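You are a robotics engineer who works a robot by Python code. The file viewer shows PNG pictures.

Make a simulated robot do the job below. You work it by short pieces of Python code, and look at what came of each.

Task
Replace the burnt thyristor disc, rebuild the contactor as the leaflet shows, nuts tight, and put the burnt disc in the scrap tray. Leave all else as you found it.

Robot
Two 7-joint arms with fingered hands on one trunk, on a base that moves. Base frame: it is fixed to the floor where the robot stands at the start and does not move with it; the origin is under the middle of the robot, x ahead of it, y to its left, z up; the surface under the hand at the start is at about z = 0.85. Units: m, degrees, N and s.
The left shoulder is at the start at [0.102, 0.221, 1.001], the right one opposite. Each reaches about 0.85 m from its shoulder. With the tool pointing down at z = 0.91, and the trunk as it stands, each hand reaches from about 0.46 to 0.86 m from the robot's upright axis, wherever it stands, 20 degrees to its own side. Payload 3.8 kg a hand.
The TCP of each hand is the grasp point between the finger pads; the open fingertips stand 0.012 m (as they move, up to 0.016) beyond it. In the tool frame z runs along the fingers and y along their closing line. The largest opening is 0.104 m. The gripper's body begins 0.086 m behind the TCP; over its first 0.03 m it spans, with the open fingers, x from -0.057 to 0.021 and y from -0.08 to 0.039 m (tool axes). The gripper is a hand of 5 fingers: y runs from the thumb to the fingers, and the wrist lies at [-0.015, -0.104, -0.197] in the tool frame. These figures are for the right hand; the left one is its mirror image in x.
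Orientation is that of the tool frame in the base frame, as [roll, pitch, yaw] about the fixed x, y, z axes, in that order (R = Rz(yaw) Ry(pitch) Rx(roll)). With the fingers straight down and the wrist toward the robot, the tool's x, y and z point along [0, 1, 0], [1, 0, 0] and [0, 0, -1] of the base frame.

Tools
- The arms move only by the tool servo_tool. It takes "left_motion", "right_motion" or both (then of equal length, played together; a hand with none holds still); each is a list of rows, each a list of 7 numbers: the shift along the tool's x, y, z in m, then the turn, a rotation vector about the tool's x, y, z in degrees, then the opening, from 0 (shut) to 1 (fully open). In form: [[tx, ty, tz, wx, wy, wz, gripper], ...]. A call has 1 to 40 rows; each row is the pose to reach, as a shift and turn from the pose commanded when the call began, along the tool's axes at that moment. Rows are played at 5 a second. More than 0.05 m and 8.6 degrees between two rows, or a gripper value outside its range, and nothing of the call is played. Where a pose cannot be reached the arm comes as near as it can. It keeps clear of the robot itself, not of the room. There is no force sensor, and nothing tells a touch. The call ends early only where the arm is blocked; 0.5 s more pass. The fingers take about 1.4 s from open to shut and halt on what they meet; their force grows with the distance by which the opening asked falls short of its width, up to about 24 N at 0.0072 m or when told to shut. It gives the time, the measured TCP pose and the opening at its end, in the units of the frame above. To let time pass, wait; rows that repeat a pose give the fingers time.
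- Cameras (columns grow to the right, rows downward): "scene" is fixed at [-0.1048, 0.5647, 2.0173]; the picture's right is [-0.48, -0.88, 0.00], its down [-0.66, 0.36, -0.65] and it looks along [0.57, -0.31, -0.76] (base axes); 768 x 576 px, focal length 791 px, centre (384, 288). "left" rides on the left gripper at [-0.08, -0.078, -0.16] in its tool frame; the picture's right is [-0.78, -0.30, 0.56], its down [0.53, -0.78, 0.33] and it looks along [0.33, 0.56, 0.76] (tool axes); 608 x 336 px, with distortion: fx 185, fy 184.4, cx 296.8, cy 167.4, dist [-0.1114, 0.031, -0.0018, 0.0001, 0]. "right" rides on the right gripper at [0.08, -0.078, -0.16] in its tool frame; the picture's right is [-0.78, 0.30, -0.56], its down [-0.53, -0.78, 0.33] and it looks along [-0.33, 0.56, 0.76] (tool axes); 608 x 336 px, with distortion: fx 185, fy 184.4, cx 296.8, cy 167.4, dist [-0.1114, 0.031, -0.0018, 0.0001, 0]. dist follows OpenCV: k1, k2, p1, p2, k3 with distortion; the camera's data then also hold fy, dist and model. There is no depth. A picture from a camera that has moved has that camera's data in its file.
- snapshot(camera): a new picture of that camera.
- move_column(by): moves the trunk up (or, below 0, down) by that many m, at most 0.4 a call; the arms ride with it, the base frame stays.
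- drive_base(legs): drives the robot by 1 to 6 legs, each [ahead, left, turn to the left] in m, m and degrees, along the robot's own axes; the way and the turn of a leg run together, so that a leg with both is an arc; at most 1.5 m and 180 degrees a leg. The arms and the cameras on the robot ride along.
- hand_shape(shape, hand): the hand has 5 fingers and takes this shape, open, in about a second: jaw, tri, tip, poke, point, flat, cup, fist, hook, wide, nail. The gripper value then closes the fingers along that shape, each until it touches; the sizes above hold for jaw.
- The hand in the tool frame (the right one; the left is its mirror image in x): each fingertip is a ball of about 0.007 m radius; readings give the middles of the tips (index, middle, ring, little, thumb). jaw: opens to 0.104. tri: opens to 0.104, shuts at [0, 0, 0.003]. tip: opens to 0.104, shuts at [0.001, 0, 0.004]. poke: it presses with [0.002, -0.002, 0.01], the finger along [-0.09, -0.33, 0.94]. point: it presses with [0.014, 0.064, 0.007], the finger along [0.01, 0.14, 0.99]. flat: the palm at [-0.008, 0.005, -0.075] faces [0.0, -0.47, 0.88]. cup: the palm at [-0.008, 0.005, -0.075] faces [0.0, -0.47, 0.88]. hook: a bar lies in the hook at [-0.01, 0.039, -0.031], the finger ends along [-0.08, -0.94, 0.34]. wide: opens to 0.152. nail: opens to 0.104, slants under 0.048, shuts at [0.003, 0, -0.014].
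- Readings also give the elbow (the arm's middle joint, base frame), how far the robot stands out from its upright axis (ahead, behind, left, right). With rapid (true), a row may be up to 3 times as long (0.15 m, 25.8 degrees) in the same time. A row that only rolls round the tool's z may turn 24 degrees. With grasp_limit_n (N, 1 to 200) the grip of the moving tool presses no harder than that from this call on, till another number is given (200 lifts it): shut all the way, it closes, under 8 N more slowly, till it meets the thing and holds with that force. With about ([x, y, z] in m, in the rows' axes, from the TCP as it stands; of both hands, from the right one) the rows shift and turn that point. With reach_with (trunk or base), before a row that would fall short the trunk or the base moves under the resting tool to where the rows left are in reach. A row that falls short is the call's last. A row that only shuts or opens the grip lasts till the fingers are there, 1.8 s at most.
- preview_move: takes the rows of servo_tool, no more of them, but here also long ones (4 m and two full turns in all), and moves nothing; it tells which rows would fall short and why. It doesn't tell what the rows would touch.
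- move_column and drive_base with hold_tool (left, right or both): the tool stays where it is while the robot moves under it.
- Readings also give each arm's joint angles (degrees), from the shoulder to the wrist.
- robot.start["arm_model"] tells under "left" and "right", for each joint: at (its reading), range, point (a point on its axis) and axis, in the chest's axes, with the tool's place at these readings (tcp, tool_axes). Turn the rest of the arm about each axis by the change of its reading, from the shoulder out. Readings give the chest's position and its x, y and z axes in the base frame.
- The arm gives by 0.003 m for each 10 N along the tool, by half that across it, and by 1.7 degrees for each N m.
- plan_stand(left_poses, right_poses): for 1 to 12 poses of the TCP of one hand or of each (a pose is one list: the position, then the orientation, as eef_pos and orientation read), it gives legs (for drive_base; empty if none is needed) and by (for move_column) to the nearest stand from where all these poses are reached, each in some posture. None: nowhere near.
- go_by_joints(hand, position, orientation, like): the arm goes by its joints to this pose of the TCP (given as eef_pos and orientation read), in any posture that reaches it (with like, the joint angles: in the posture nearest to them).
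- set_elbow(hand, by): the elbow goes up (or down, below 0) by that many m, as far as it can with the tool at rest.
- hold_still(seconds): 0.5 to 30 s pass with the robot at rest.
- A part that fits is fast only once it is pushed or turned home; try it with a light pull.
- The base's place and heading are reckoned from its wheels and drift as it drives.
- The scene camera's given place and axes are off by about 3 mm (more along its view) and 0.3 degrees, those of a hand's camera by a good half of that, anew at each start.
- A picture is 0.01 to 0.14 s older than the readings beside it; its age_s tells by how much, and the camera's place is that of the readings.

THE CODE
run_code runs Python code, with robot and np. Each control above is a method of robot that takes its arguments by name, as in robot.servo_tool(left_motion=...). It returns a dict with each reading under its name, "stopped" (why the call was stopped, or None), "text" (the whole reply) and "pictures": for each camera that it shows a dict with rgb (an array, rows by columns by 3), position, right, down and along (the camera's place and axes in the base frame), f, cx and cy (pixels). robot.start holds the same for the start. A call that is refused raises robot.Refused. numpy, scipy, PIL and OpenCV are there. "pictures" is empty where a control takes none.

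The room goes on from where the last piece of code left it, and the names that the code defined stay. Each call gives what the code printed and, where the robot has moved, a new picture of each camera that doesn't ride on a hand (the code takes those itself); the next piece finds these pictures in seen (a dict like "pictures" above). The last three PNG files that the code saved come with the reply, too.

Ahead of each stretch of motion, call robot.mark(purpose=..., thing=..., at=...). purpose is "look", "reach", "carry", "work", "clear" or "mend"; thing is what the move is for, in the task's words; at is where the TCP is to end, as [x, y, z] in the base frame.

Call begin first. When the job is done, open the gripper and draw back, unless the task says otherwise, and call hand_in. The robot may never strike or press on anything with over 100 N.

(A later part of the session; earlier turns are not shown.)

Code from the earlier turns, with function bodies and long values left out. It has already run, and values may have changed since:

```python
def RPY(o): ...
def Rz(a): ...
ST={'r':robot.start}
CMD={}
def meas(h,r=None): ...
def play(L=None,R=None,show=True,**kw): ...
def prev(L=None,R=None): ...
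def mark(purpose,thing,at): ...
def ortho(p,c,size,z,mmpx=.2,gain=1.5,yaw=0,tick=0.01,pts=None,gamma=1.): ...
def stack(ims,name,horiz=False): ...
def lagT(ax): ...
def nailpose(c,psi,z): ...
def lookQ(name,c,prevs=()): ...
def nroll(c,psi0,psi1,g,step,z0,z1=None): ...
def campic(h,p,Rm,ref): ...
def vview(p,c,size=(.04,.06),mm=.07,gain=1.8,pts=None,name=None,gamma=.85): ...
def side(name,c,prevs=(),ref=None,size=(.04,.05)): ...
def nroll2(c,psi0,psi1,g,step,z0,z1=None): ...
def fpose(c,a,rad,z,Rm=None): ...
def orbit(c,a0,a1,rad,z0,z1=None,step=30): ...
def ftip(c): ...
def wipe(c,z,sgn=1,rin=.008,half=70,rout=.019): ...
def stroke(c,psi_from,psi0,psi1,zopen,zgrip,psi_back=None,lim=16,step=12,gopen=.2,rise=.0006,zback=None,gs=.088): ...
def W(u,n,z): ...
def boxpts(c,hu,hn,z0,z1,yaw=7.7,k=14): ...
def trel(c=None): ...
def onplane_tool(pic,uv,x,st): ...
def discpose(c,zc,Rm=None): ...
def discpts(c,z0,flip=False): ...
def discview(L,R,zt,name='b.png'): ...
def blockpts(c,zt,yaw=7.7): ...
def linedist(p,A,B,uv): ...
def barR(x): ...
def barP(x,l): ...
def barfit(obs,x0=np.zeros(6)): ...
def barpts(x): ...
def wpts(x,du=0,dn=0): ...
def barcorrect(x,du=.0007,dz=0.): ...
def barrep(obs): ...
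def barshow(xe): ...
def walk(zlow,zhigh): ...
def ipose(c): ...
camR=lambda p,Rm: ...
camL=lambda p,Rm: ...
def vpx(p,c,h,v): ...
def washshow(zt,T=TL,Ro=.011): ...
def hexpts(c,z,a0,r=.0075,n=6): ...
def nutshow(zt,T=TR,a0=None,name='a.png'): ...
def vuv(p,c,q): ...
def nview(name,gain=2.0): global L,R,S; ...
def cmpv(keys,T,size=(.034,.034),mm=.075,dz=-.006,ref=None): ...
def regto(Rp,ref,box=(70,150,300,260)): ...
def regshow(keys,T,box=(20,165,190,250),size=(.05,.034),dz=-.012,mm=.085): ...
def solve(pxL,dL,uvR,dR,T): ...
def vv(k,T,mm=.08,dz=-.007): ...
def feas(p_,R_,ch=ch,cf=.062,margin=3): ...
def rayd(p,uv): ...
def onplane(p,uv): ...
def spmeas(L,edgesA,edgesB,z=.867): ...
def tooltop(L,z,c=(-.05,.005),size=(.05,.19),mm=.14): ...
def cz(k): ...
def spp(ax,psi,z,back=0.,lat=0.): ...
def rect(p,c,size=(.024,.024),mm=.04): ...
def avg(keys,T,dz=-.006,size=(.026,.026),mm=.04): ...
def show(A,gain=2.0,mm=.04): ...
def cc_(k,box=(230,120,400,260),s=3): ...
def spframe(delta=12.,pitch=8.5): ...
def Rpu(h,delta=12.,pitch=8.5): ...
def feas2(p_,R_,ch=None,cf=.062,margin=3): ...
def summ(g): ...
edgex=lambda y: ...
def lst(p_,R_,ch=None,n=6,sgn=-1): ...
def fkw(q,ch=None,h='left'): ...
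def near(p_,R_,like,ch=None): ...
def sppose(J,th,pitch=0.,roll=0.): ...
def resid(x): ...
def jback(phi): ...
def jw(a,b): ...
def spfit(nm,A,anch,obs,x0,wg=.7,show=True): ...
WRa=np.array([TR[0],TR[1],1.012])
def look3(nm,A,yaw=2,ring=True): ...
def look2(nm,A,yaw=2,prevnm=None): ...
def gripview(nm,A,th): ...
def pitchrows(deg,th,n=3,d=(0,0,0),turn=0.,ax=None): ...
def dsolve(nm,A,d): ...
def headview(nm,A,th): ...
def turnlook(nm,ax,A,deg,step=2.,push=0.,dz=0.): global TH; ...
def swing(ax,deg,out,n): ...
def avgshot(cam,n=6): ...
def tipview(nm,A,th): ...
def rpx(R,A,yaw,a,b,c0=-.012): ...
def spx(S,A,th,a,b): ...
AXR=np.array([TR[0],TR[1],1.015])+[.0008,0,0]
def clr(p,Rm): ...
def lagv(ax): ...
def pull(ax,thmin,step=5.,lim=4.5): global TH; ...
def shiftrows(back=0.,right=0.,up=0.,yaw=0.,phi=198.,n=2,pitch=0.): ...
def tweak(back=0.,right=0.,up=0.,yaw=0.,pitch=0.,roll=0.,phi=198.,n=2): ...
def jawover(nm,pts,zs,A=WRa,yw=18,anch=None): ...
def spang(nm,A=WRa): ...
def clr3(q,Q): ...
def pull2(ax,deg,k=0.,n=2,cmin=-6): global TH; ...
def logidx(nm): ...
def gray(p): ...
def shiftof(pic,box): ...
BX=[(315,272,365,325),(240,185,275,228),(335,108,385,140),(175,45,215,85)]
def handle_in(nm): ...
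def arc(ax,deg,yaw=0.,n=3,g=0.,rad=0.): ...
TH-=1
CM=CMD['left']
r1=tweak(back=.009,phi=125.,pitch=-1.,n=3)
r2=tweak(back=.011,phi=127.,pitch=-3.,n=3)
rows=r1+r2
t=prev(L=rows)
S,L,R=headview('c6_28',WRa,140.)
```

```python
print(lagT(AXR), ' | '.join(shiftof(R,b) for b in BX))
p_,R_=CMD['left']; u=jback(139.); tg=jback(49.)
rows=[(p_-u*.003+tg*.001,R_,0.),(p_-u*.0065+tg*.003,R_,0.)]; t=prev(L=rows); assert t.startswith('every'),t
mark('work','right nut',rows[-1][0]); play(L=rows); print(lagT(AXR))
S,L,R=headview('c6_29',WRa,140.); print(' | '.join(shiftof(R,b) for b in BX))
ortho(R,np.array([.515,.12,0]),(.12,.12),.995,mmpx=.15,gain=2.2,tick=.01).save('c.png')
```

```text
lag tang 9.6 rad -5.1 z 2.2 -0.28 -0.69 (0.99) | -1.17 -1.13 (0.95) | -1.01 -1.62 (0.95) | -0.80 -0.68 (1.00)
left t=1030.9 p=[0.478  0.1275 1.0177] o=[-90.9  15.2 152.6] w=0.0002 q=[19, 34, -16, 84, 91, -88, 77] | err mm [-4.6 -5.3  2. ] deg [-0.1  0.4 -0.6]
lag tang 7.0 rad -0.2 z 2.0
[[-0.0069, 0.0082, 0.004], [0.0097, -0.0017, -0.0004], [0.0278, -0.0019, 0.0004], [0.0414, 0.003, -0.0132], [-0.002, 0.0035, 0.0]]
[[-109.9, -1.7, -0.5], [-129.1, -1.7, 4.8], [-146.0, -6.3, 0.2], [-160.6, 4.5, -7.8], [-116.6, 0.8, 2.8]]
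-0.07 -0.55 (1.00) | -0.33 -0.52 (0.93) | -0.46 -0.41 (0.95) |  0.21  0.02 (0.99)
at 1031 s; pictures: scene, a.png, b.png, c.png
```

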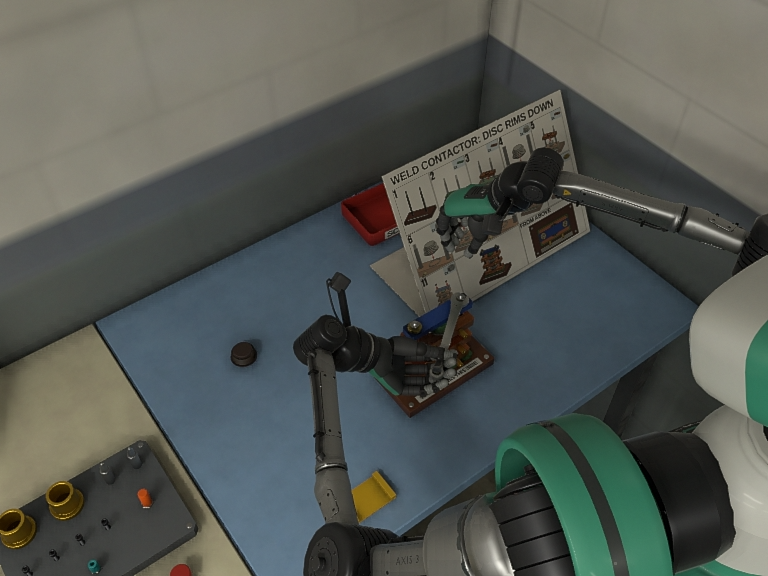

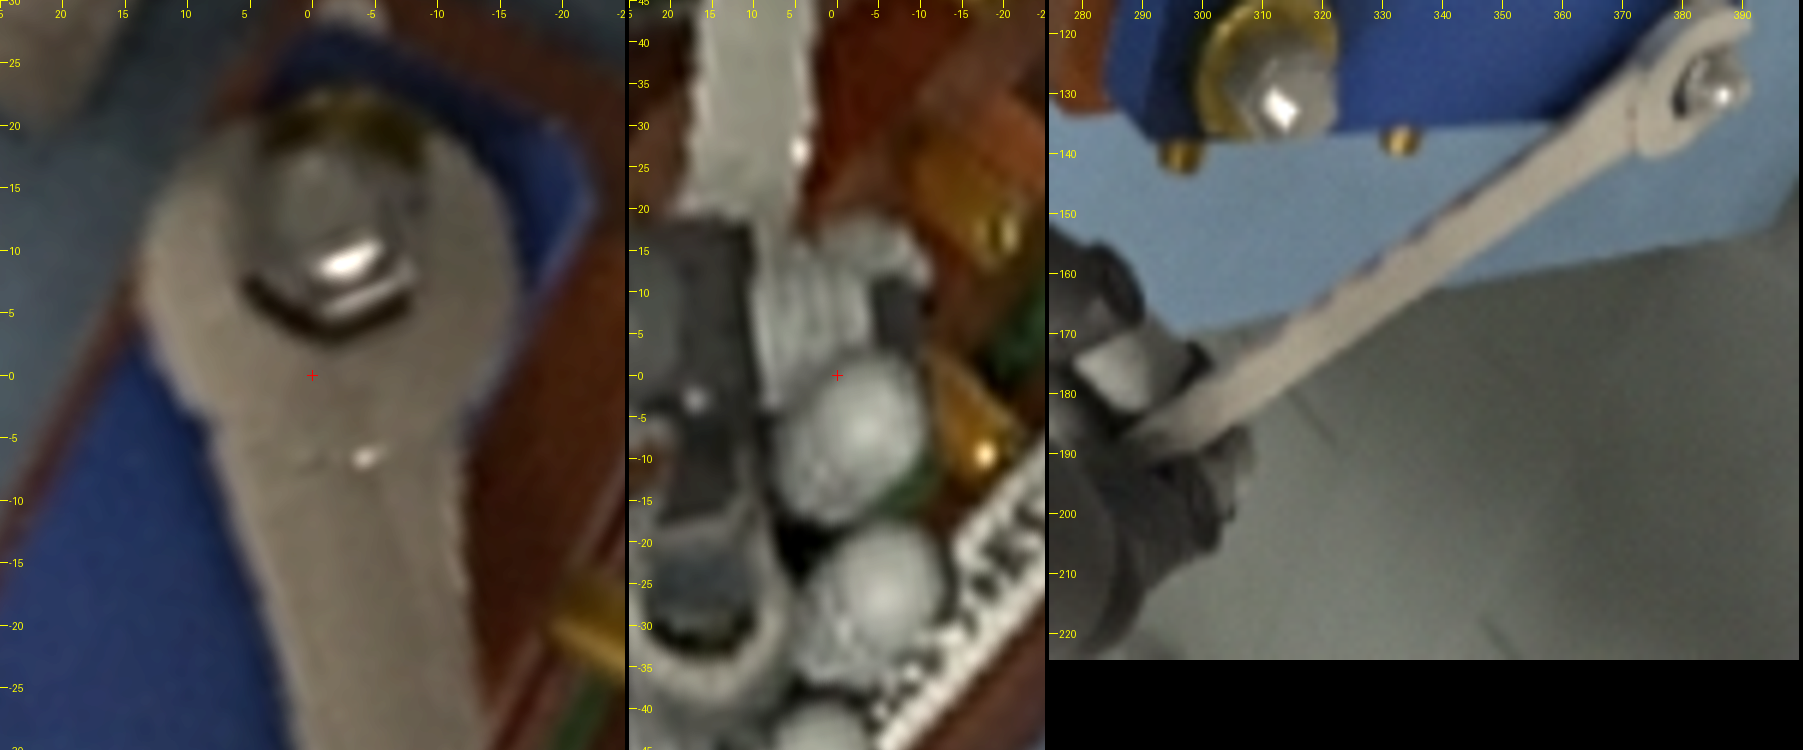

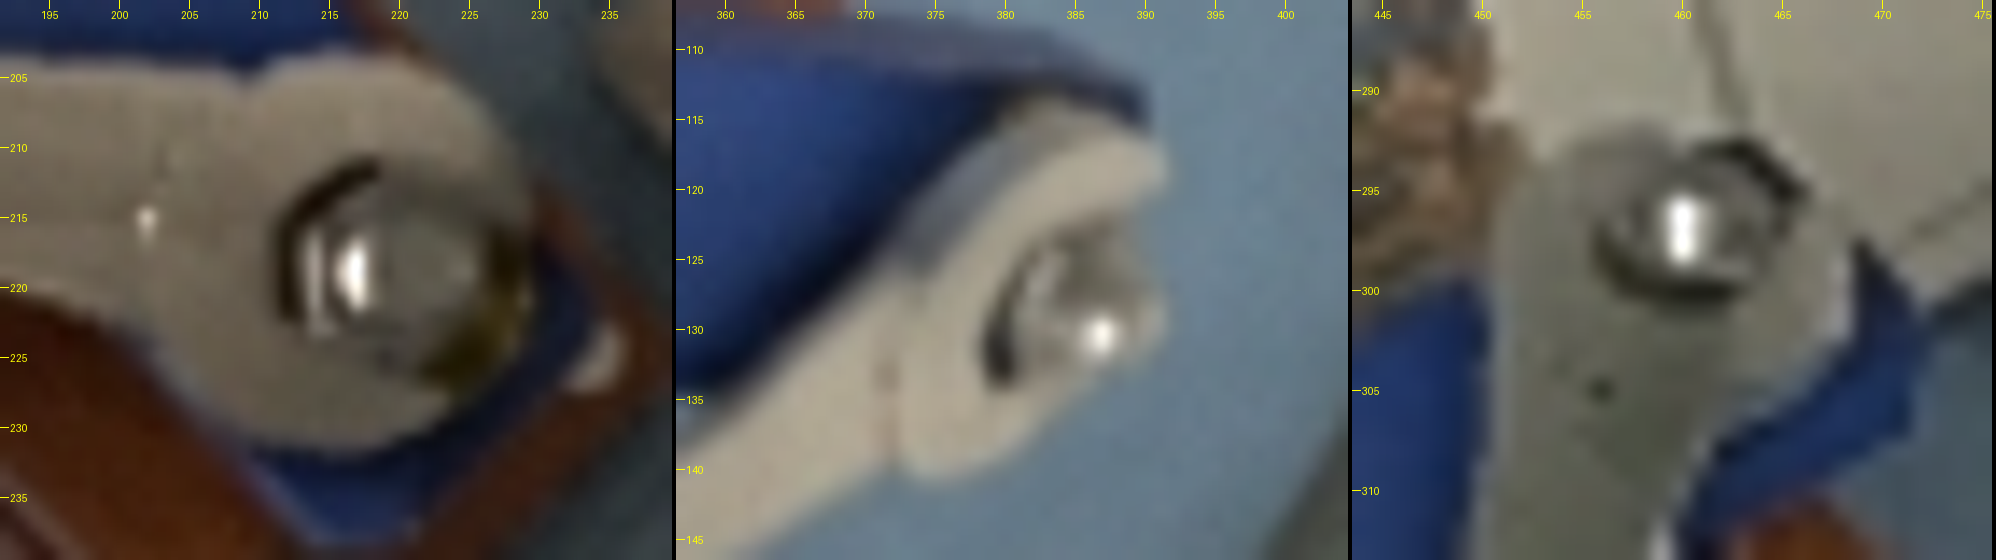

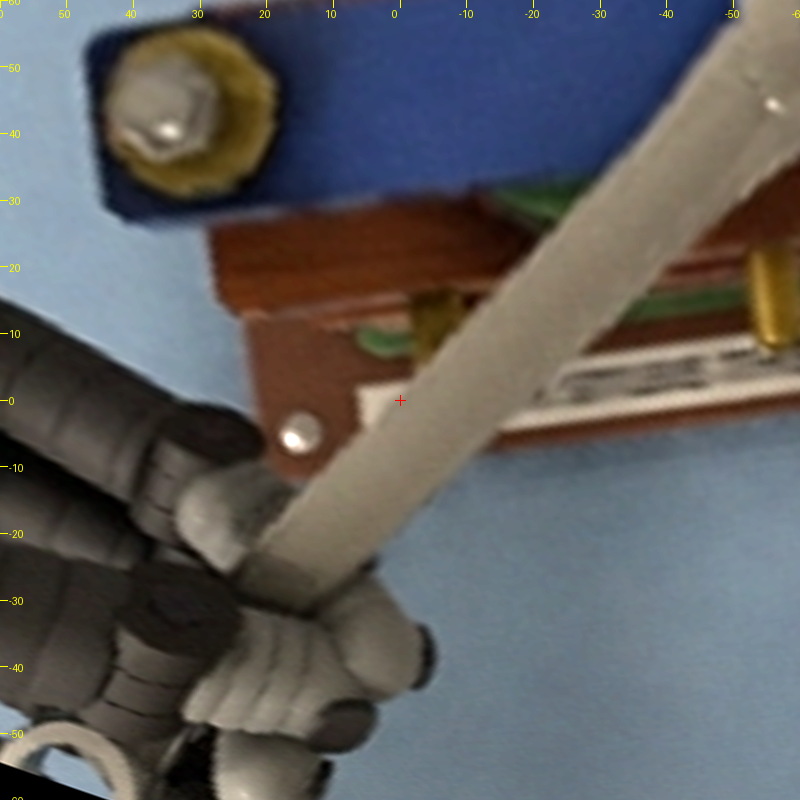

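```python
pull2(AXR,4,.6,cmin=-12)
if lagv(AXR)<11: pull2(AXR,4,.4,cmin=-12)
S,L,R=headview('c6_30',WRa,130.); print(' | '.join(shiftof(R,b) for b in BX))
ortho(R,np.array([.525,.13,0]),(.12,.12),.985,mmpx=.15,gain=2.2,tick=.01).save('c.png')
```

```text
135.0 lag tang 8.5 rad 0.7 z 0.9 (-1, 13)
131.0 lag tang 8.4 rad 3.9 z -1.7 (0, 13)
[[-0.0131, 0.008, 0.0046], [0.0105, -0.0027, -0.001], [0.0278, -0.0019, 0.0004], [0.0414, 0.003, -0.0132], [-0.0048, 0.0036, 0.0001]]
[[-108.2, -4.9, -2.5], [-134.2, -7.8, 1.9], [-149.4, -14.3, -3.3], [-165.1, -5.0, -11.3], [-118.3, -3.6, -0.2]]
-0.05 -0.62 (1.00) |  0.26 -0.24 (0.92) | -0.21  0.16 (0.99) |  0.69  0.40 (0.98)
at 1033 s; pictures: scene, a.png, b.png, c.png
```

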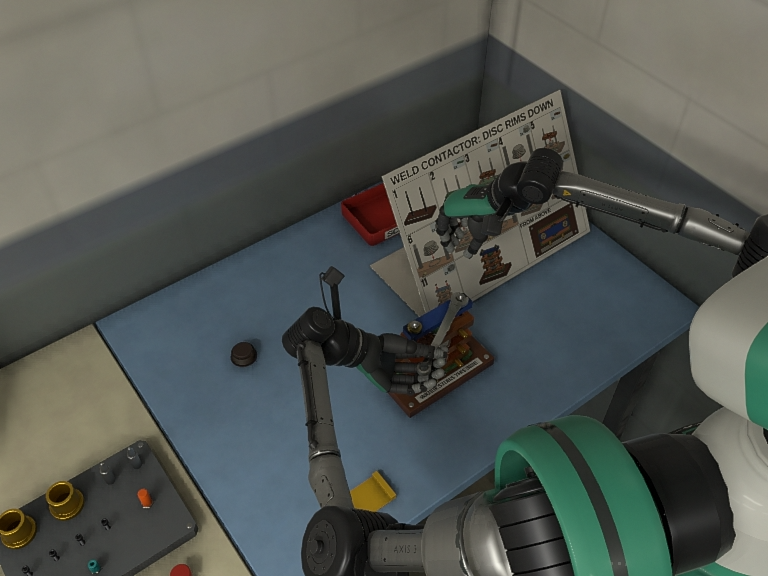

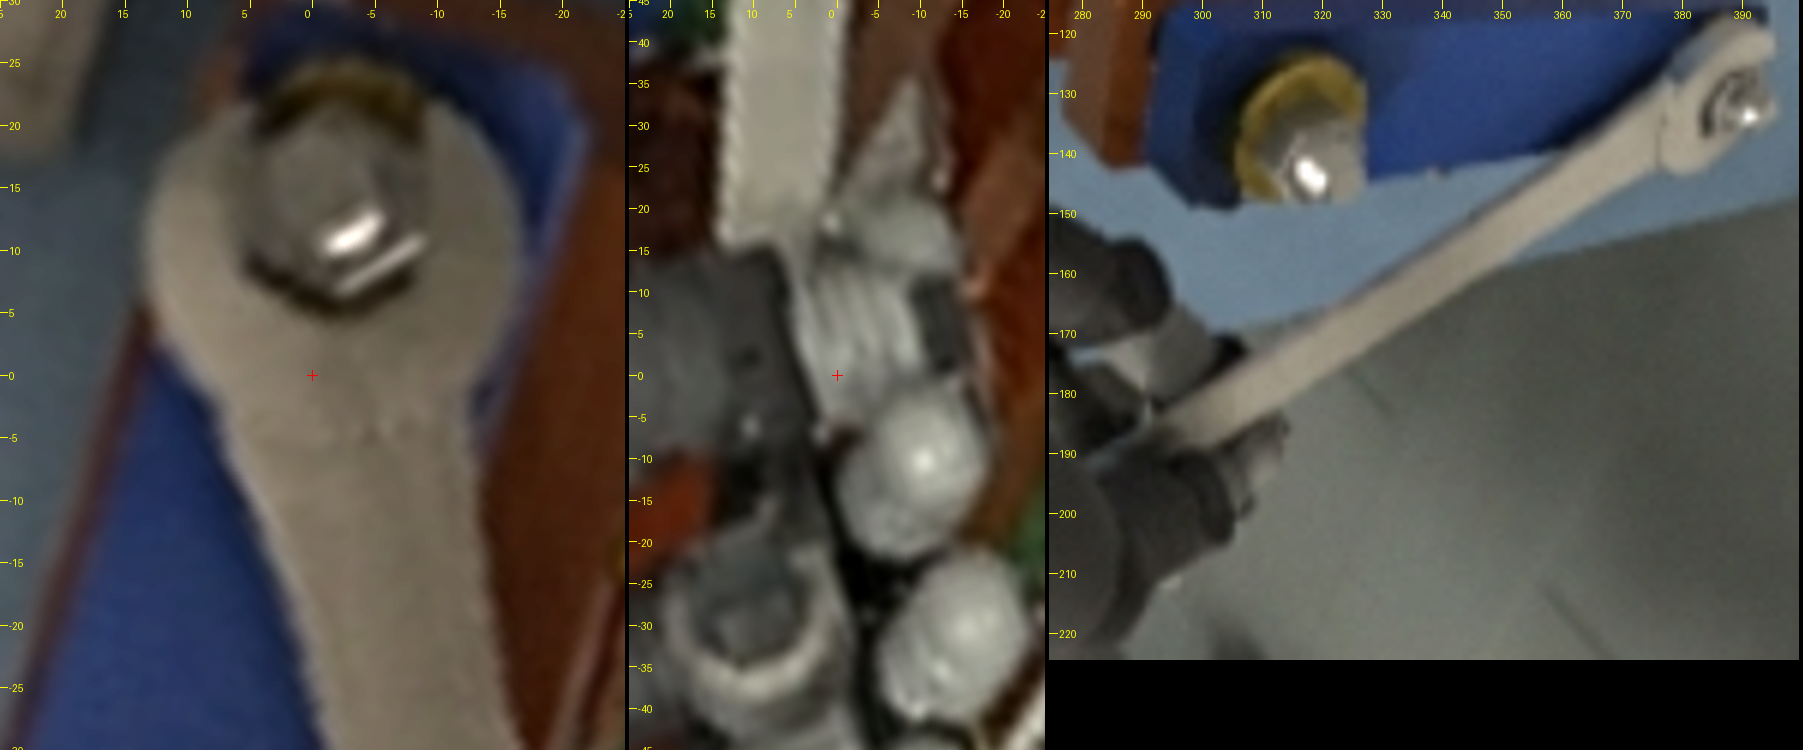

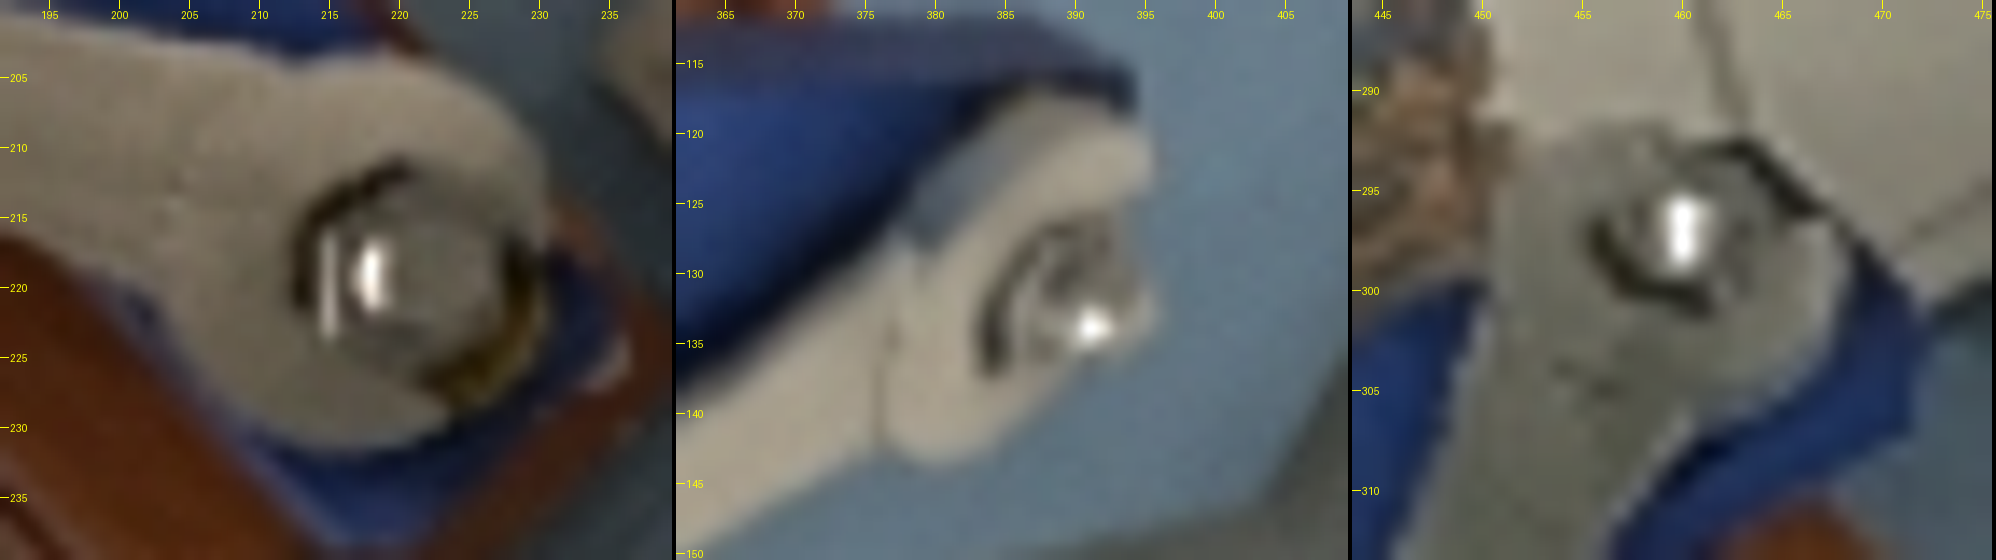

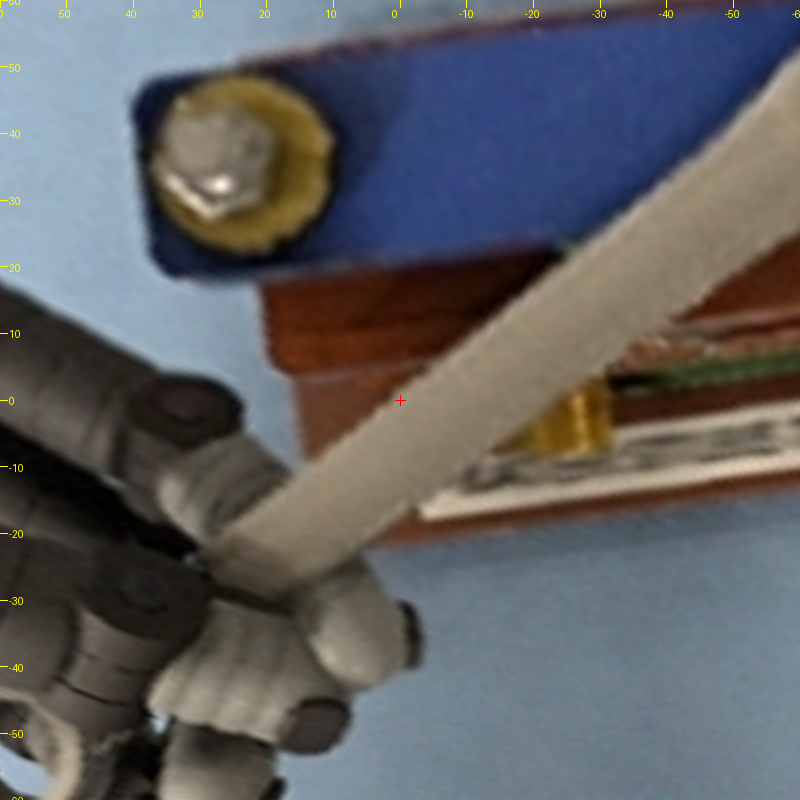

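```python
pm,Rm=meas('left'); print(pm,CMD['left'][0],ST['r']['left_orientation'])
Rg=RPY([-92,11.5,150]); p1=pm+[.0015,.0002,0]; p1[2]=1.0157
R1=RPY([-91.5,13.5,149.5])
rows=[((CMD['left'][0]+p1)/2,CMD['left'][1],0.),(p1,R1,0.),(p1+[0,0,.002],R1,.04),(p1+[0,0,.0035],Rg,.08),(p1+[0,0,.0035],Rg,.08)]
p2=np.array([.5035,.1428,1.0185])
rows+=[(p1+[0,0,.0035]+(p2-p1-[0,0,.0035])*k/4,Rg,.08) for k in (1,2,3,4)]
t=prev(L=rows); assert t.startswith('every'),t
mark('mend','spanner',rows[-1][0]); play(L=rows)
S,L,R=headview('c6_31',WRa,130.)
stack([ortho(R,np.array([.525,.13,0]),(.12,.12),.985,mmpx=.15,gain=2.2,tick=.01),handle_in('c6_31')],'c.png',True)
```

```text
[0.4859 0.1419 1.014 ] [0.4949 0.1442 1.0157] [-91.3, 14.9, 148.2]
left t=1034.9 p=[0.5029 0.1427 1.0202] o=[-92.1  11.7 149.6] w=0.0072 q=[27, 34, -19, 74, 90, -94, 76] | err mm [-0.6 -0.1  1.7] deg [-0.  -0.2 -0.4]
[[-0.0118, 0.0135, 0.0043], [0.0099, 0.0069, 0.0021], [0.0268, 0.0087, -0.0009], [0.042, 0.0106, -0.0131], [-0.0035, -0.0076, 0.0018]]
[[-98.5, 9.5, -2.8], [-120.4, 3.7, -0.6], [-136.7, 1.2, -5.7], [-154.6, 7.8, -10.2], [-110.8, 6.9, 16.3]]
at 1035 s; pictures: scene, a.png, b.png, c.png
```

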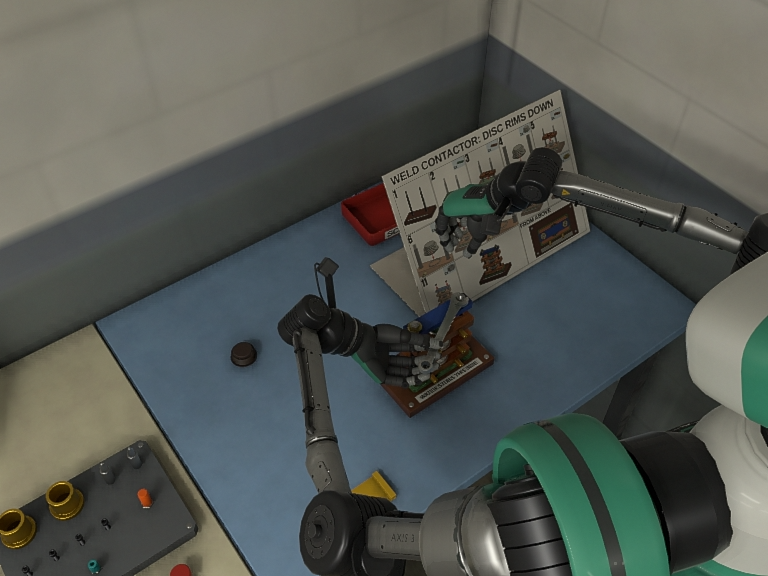

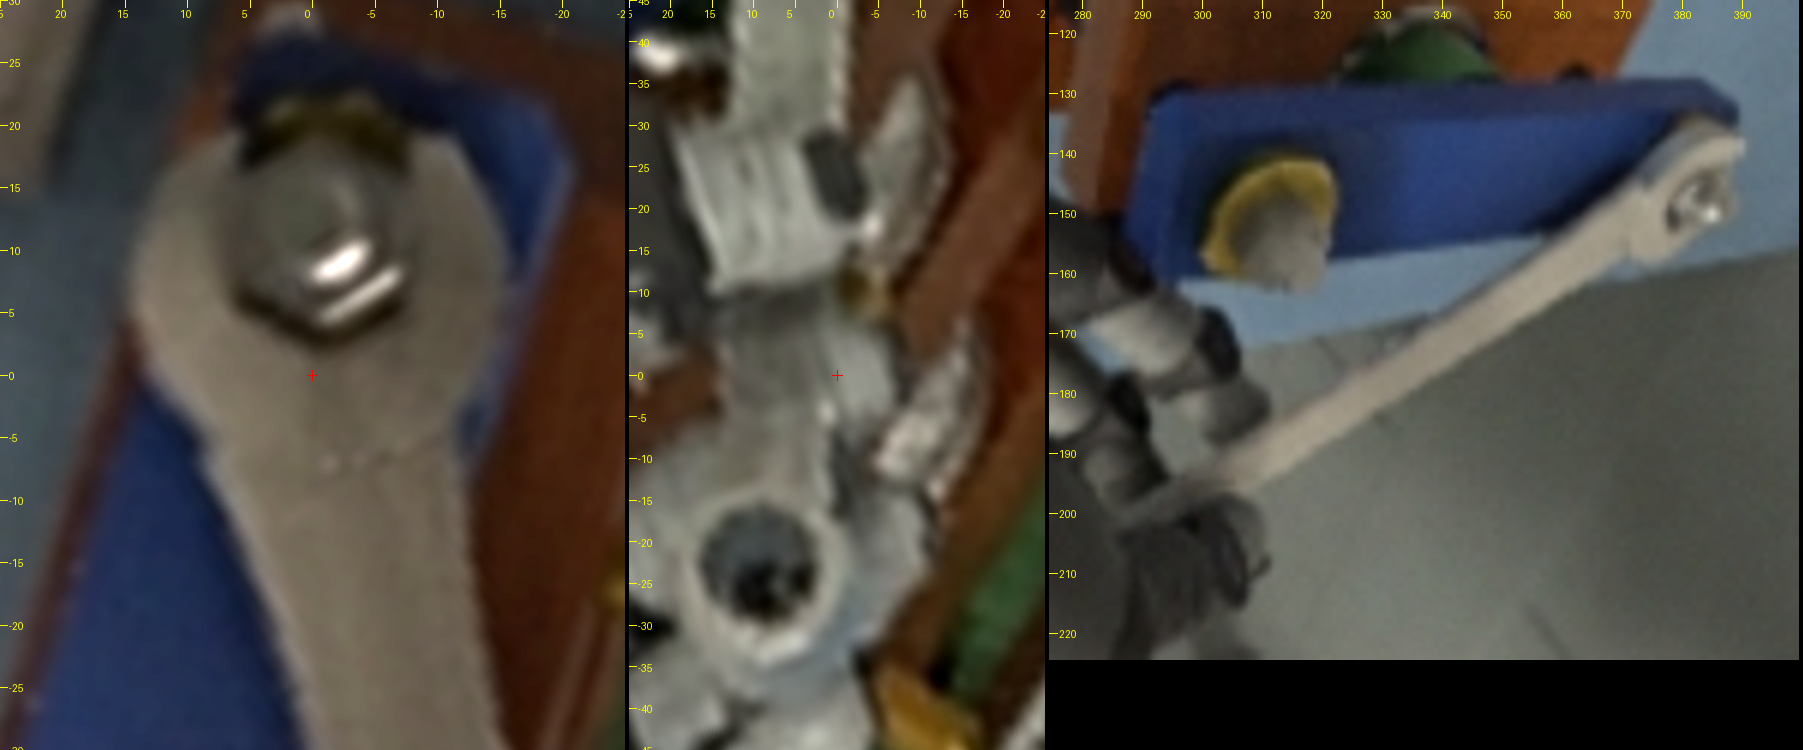

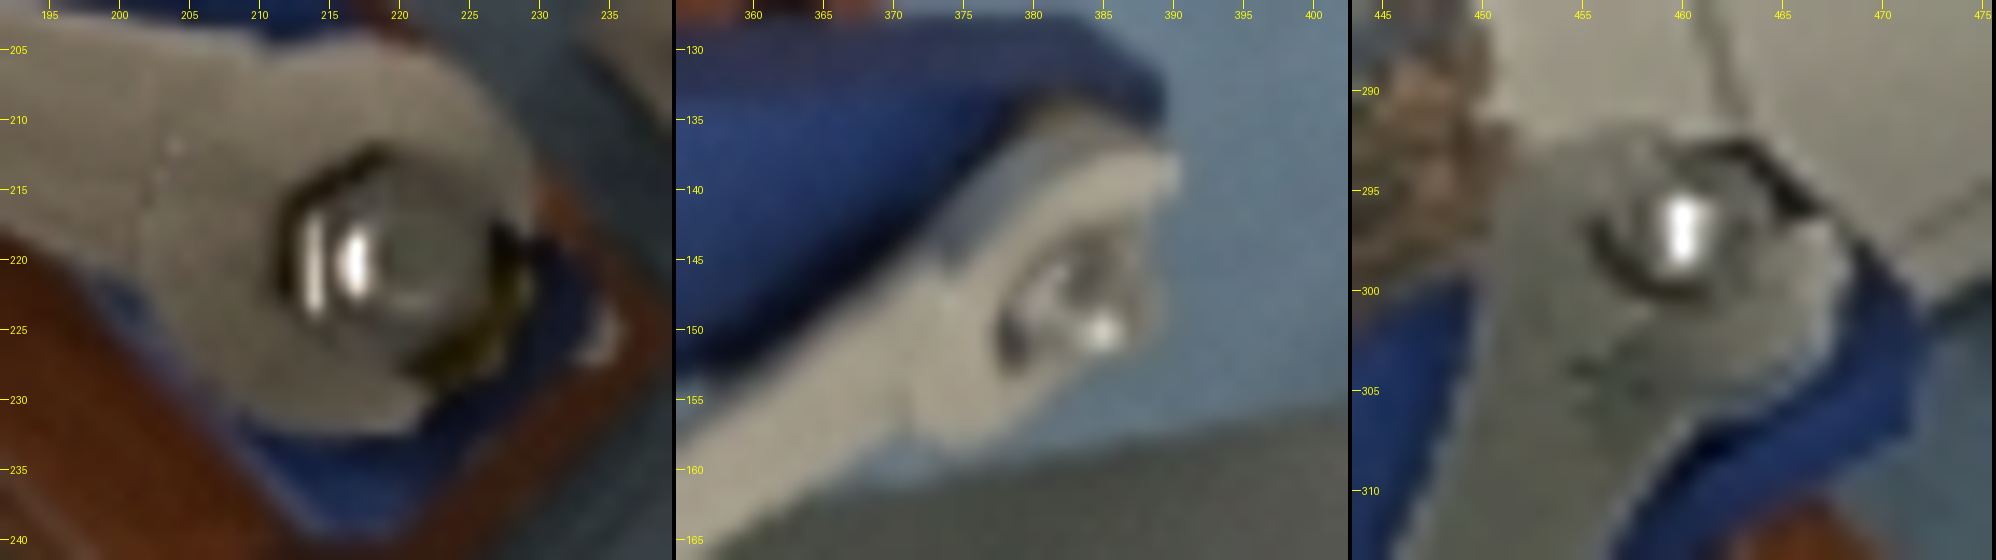

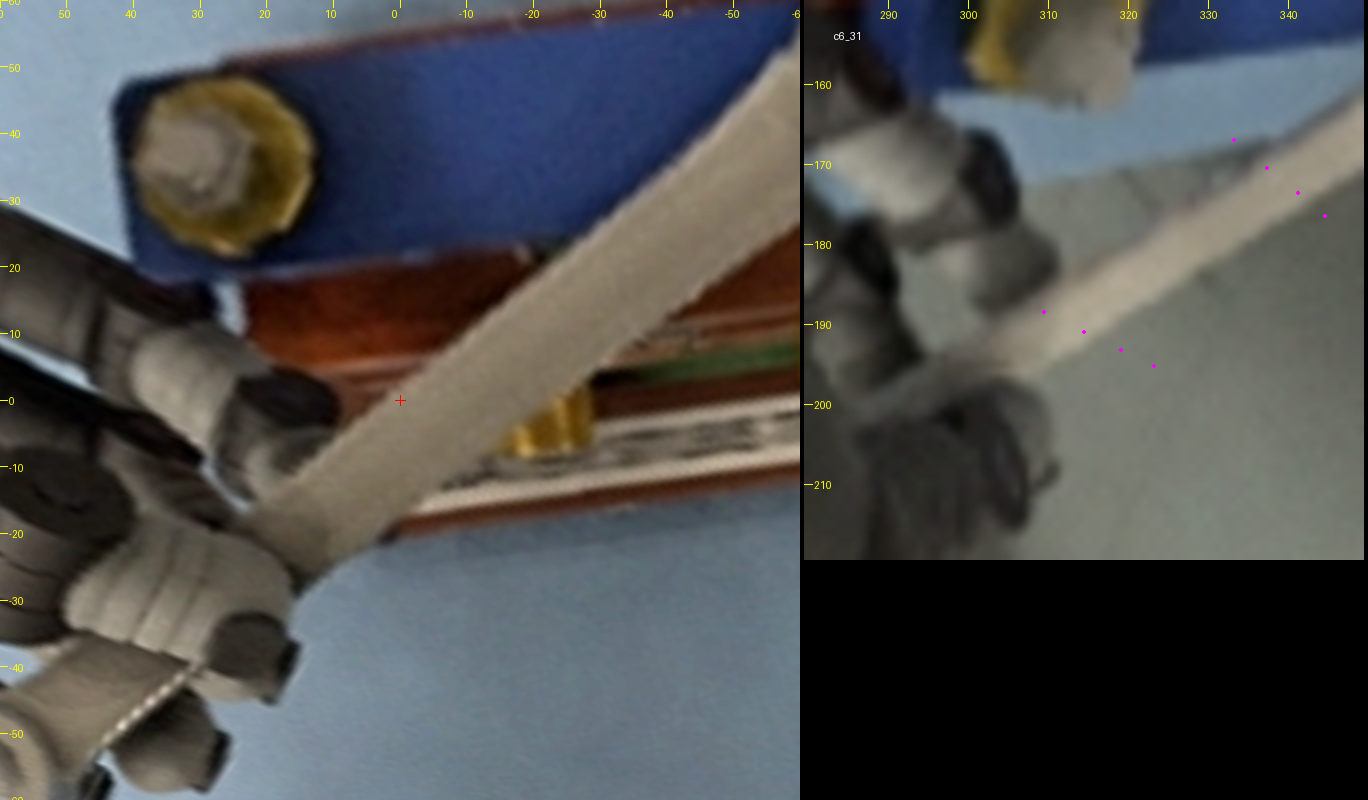

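```python
p_,R_=CMD['left']; p3=p_+.0016*jback(37.)+[0,0,-.0015]; p4=p3+[0,0,-.0018]; R3=Rz(-2)@R_
rows=[(p3,R3,.08),(p4,R3,.03)]+[(p4,R3,0.)]*7; t=prev(L=rows); assert t.startswith('every'),t
mark('mend','spanner',rows[-1][0]); play(L=rows,grasp_limit_n=200); print(lagT(AXR))
S,L,R=headview('c6_32',WRa,130.)
stack([ortho(R,np.array([.525,.13,0]),(.12,.12),.985,mmpx=.15,gain=2.2,tick=.01),handle_in('c6_32')],'c.png',True)
```

```text
left t=1037.2 p=[0.5053 0.1447 1.0161] o=[-92.1  11.2 147.9] w=0.0060 q=[30, 33, -20, 71, 90, -96, 74] | err mm [0.5 0.9 0.9] deg [ 0.2  0.2 -0.1]
lag tang -1.0 rad 0.5 z 0.9
[[-0.0065, 0.0109, 0.0041], [0.0111, 0.0077, 0.003], [0.0271, 0.0048, -0.0007], [0.0427, 0.0065, -0.0121], [-0.0015, -0.0061, 0.0014]]
[[-104.0, 10.5, -5.5], [-121.3, 5.9, -5.7], [-137.9, 4.3, -5.8], [-155.8, 10.6, -10.1], [-112.5, 9.9, 10.3]]
at 1037 s; pictures: scene, a.png, b.png, c.png
```

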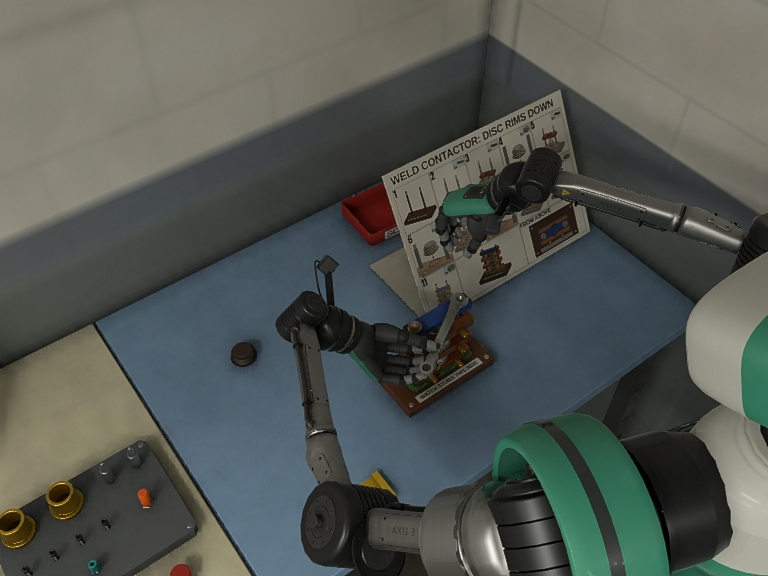

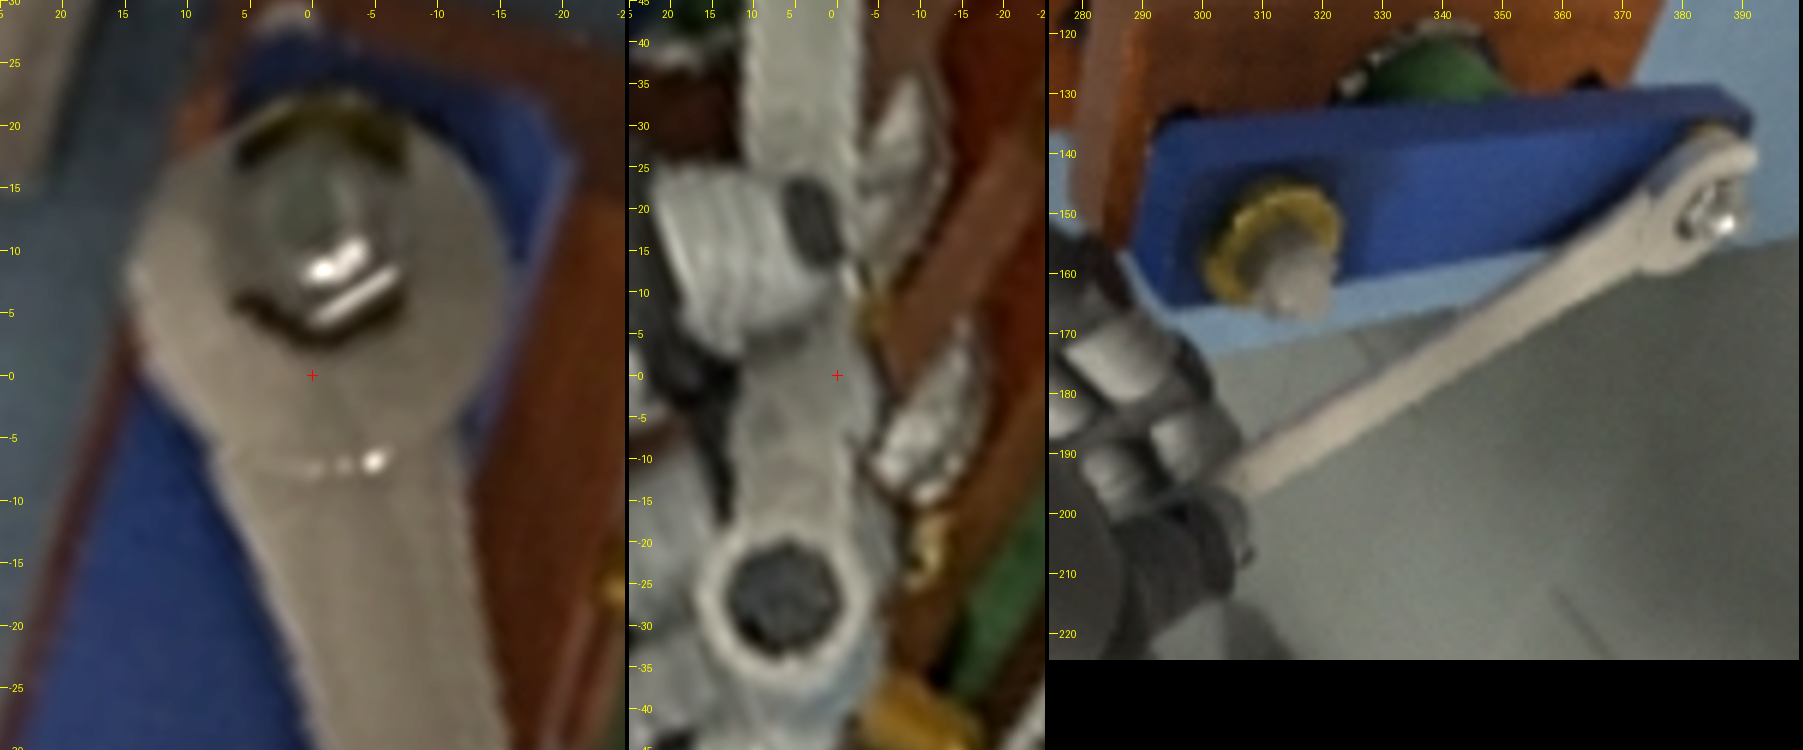

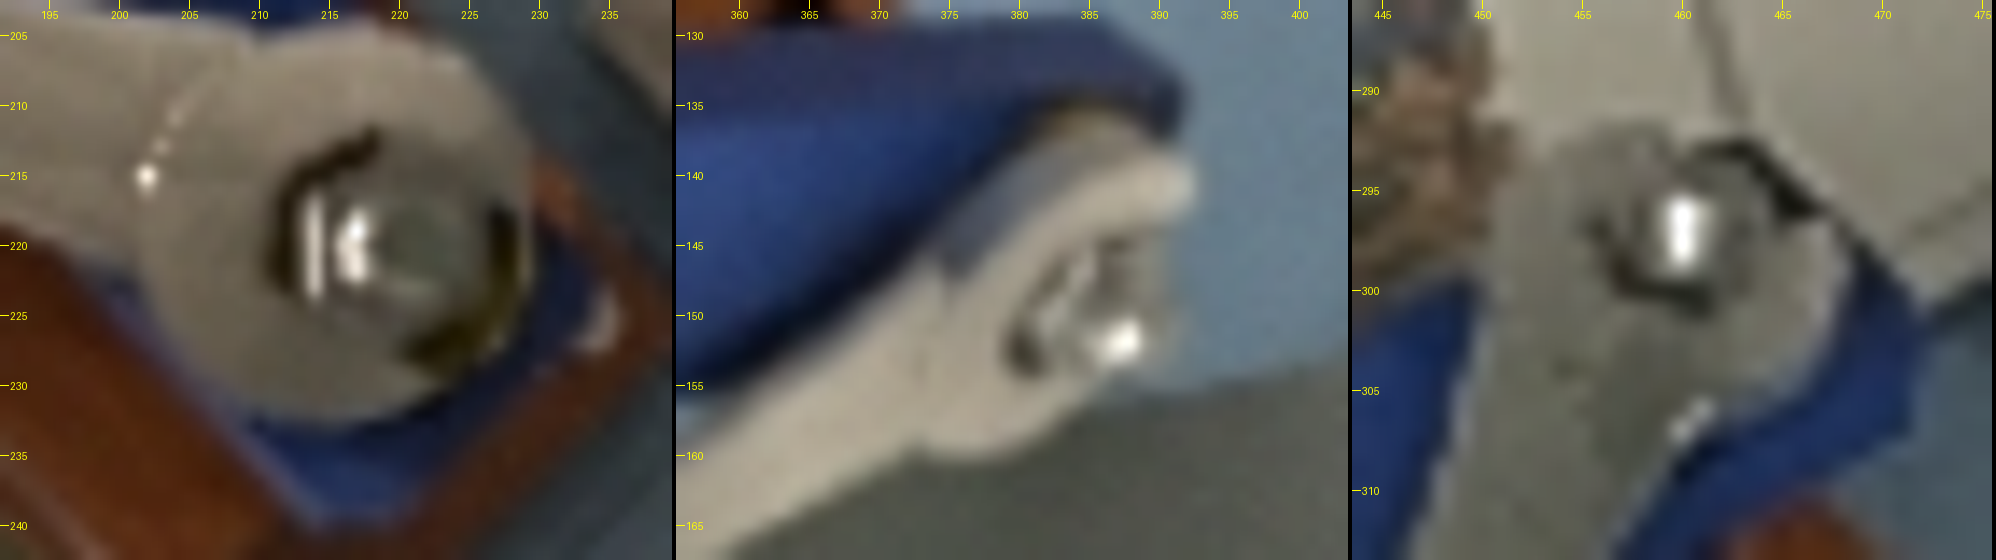

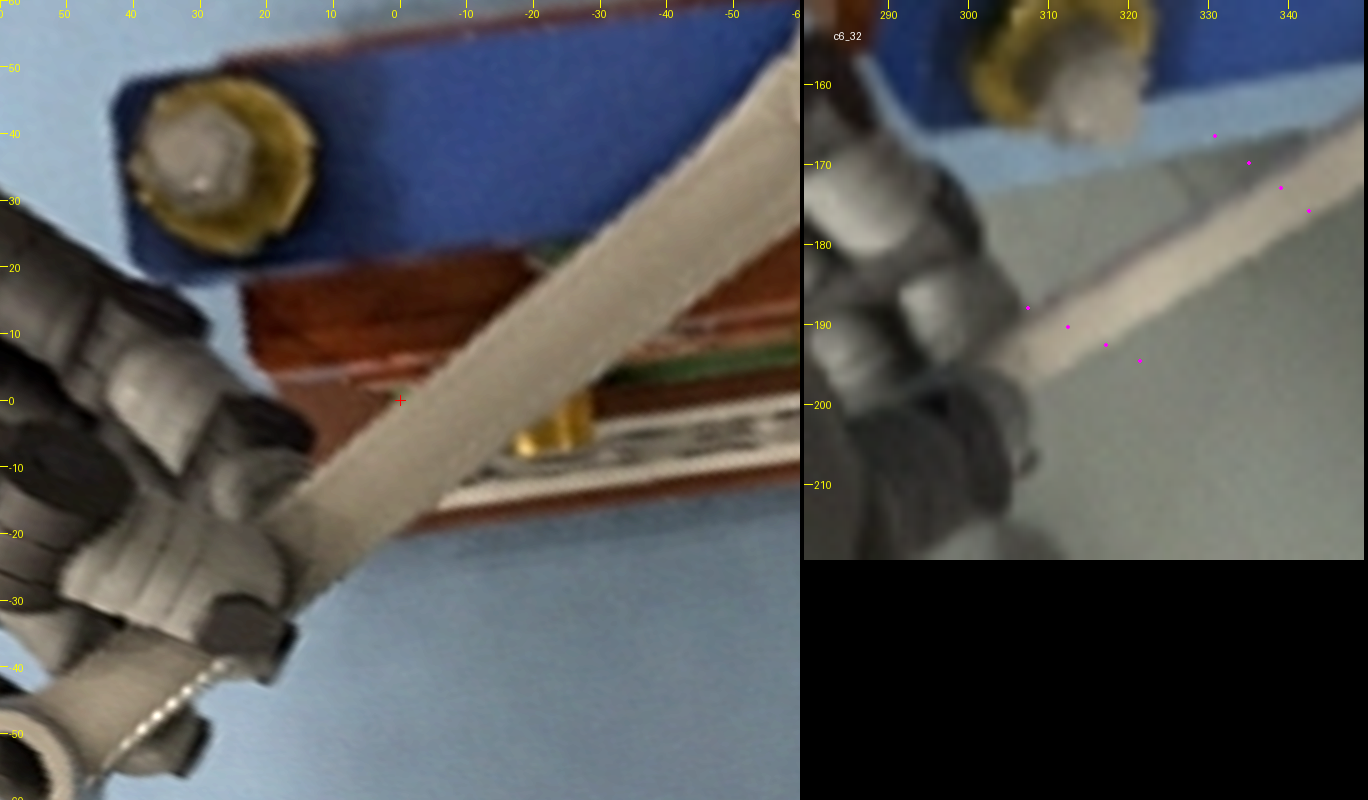

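```python
CM=CMD['left']; r1=arc(AXR,2.3,yaw=0.,n=2); CMD['left']=r1[-1][:2]; r2=tweak(back=.009,phi=115.5,pitch=-1.,n=3); CMD['left']=CM
rows=r1+r2; t=prev(L=rows); assert t.startswith('every'),t
mark('work','right nut',rows[-1][0]); play(L=rows); print(lagT(AXR))
S,L,R=headview('c6_33',WRa,130.)
```

```text
left t=1038.6 p=[0.4958 0.1494 1.0159] o=[-91.7  12.3 148.1] w=0.0060 q=[27, 34, -19, 74, 90, -95, 73] | err mm [-1.4  0.2  0.7] deg [0.1 0.1 0. ]
lag tang 1.0 rad 1.0 z 0.7
[[-0.0063, 0.0098, 0.0029], [0.0109, 0.0077, 0.0027], [0.0271, 0.0048, -0.0007], [0.0427, 0.0065, -0.0121], [-0.0015, -0.0061, 0.0014]]
[[-114.3, 7.2, -4.4], [-130.7, 2.0, -6.0], [-147.4, -0.0, -6.5], [-165.2, 6.2, -11.2], [-122.3, 5.6, 10.1]]
at 1039 s; pictures: scene, a.png, b.png
```

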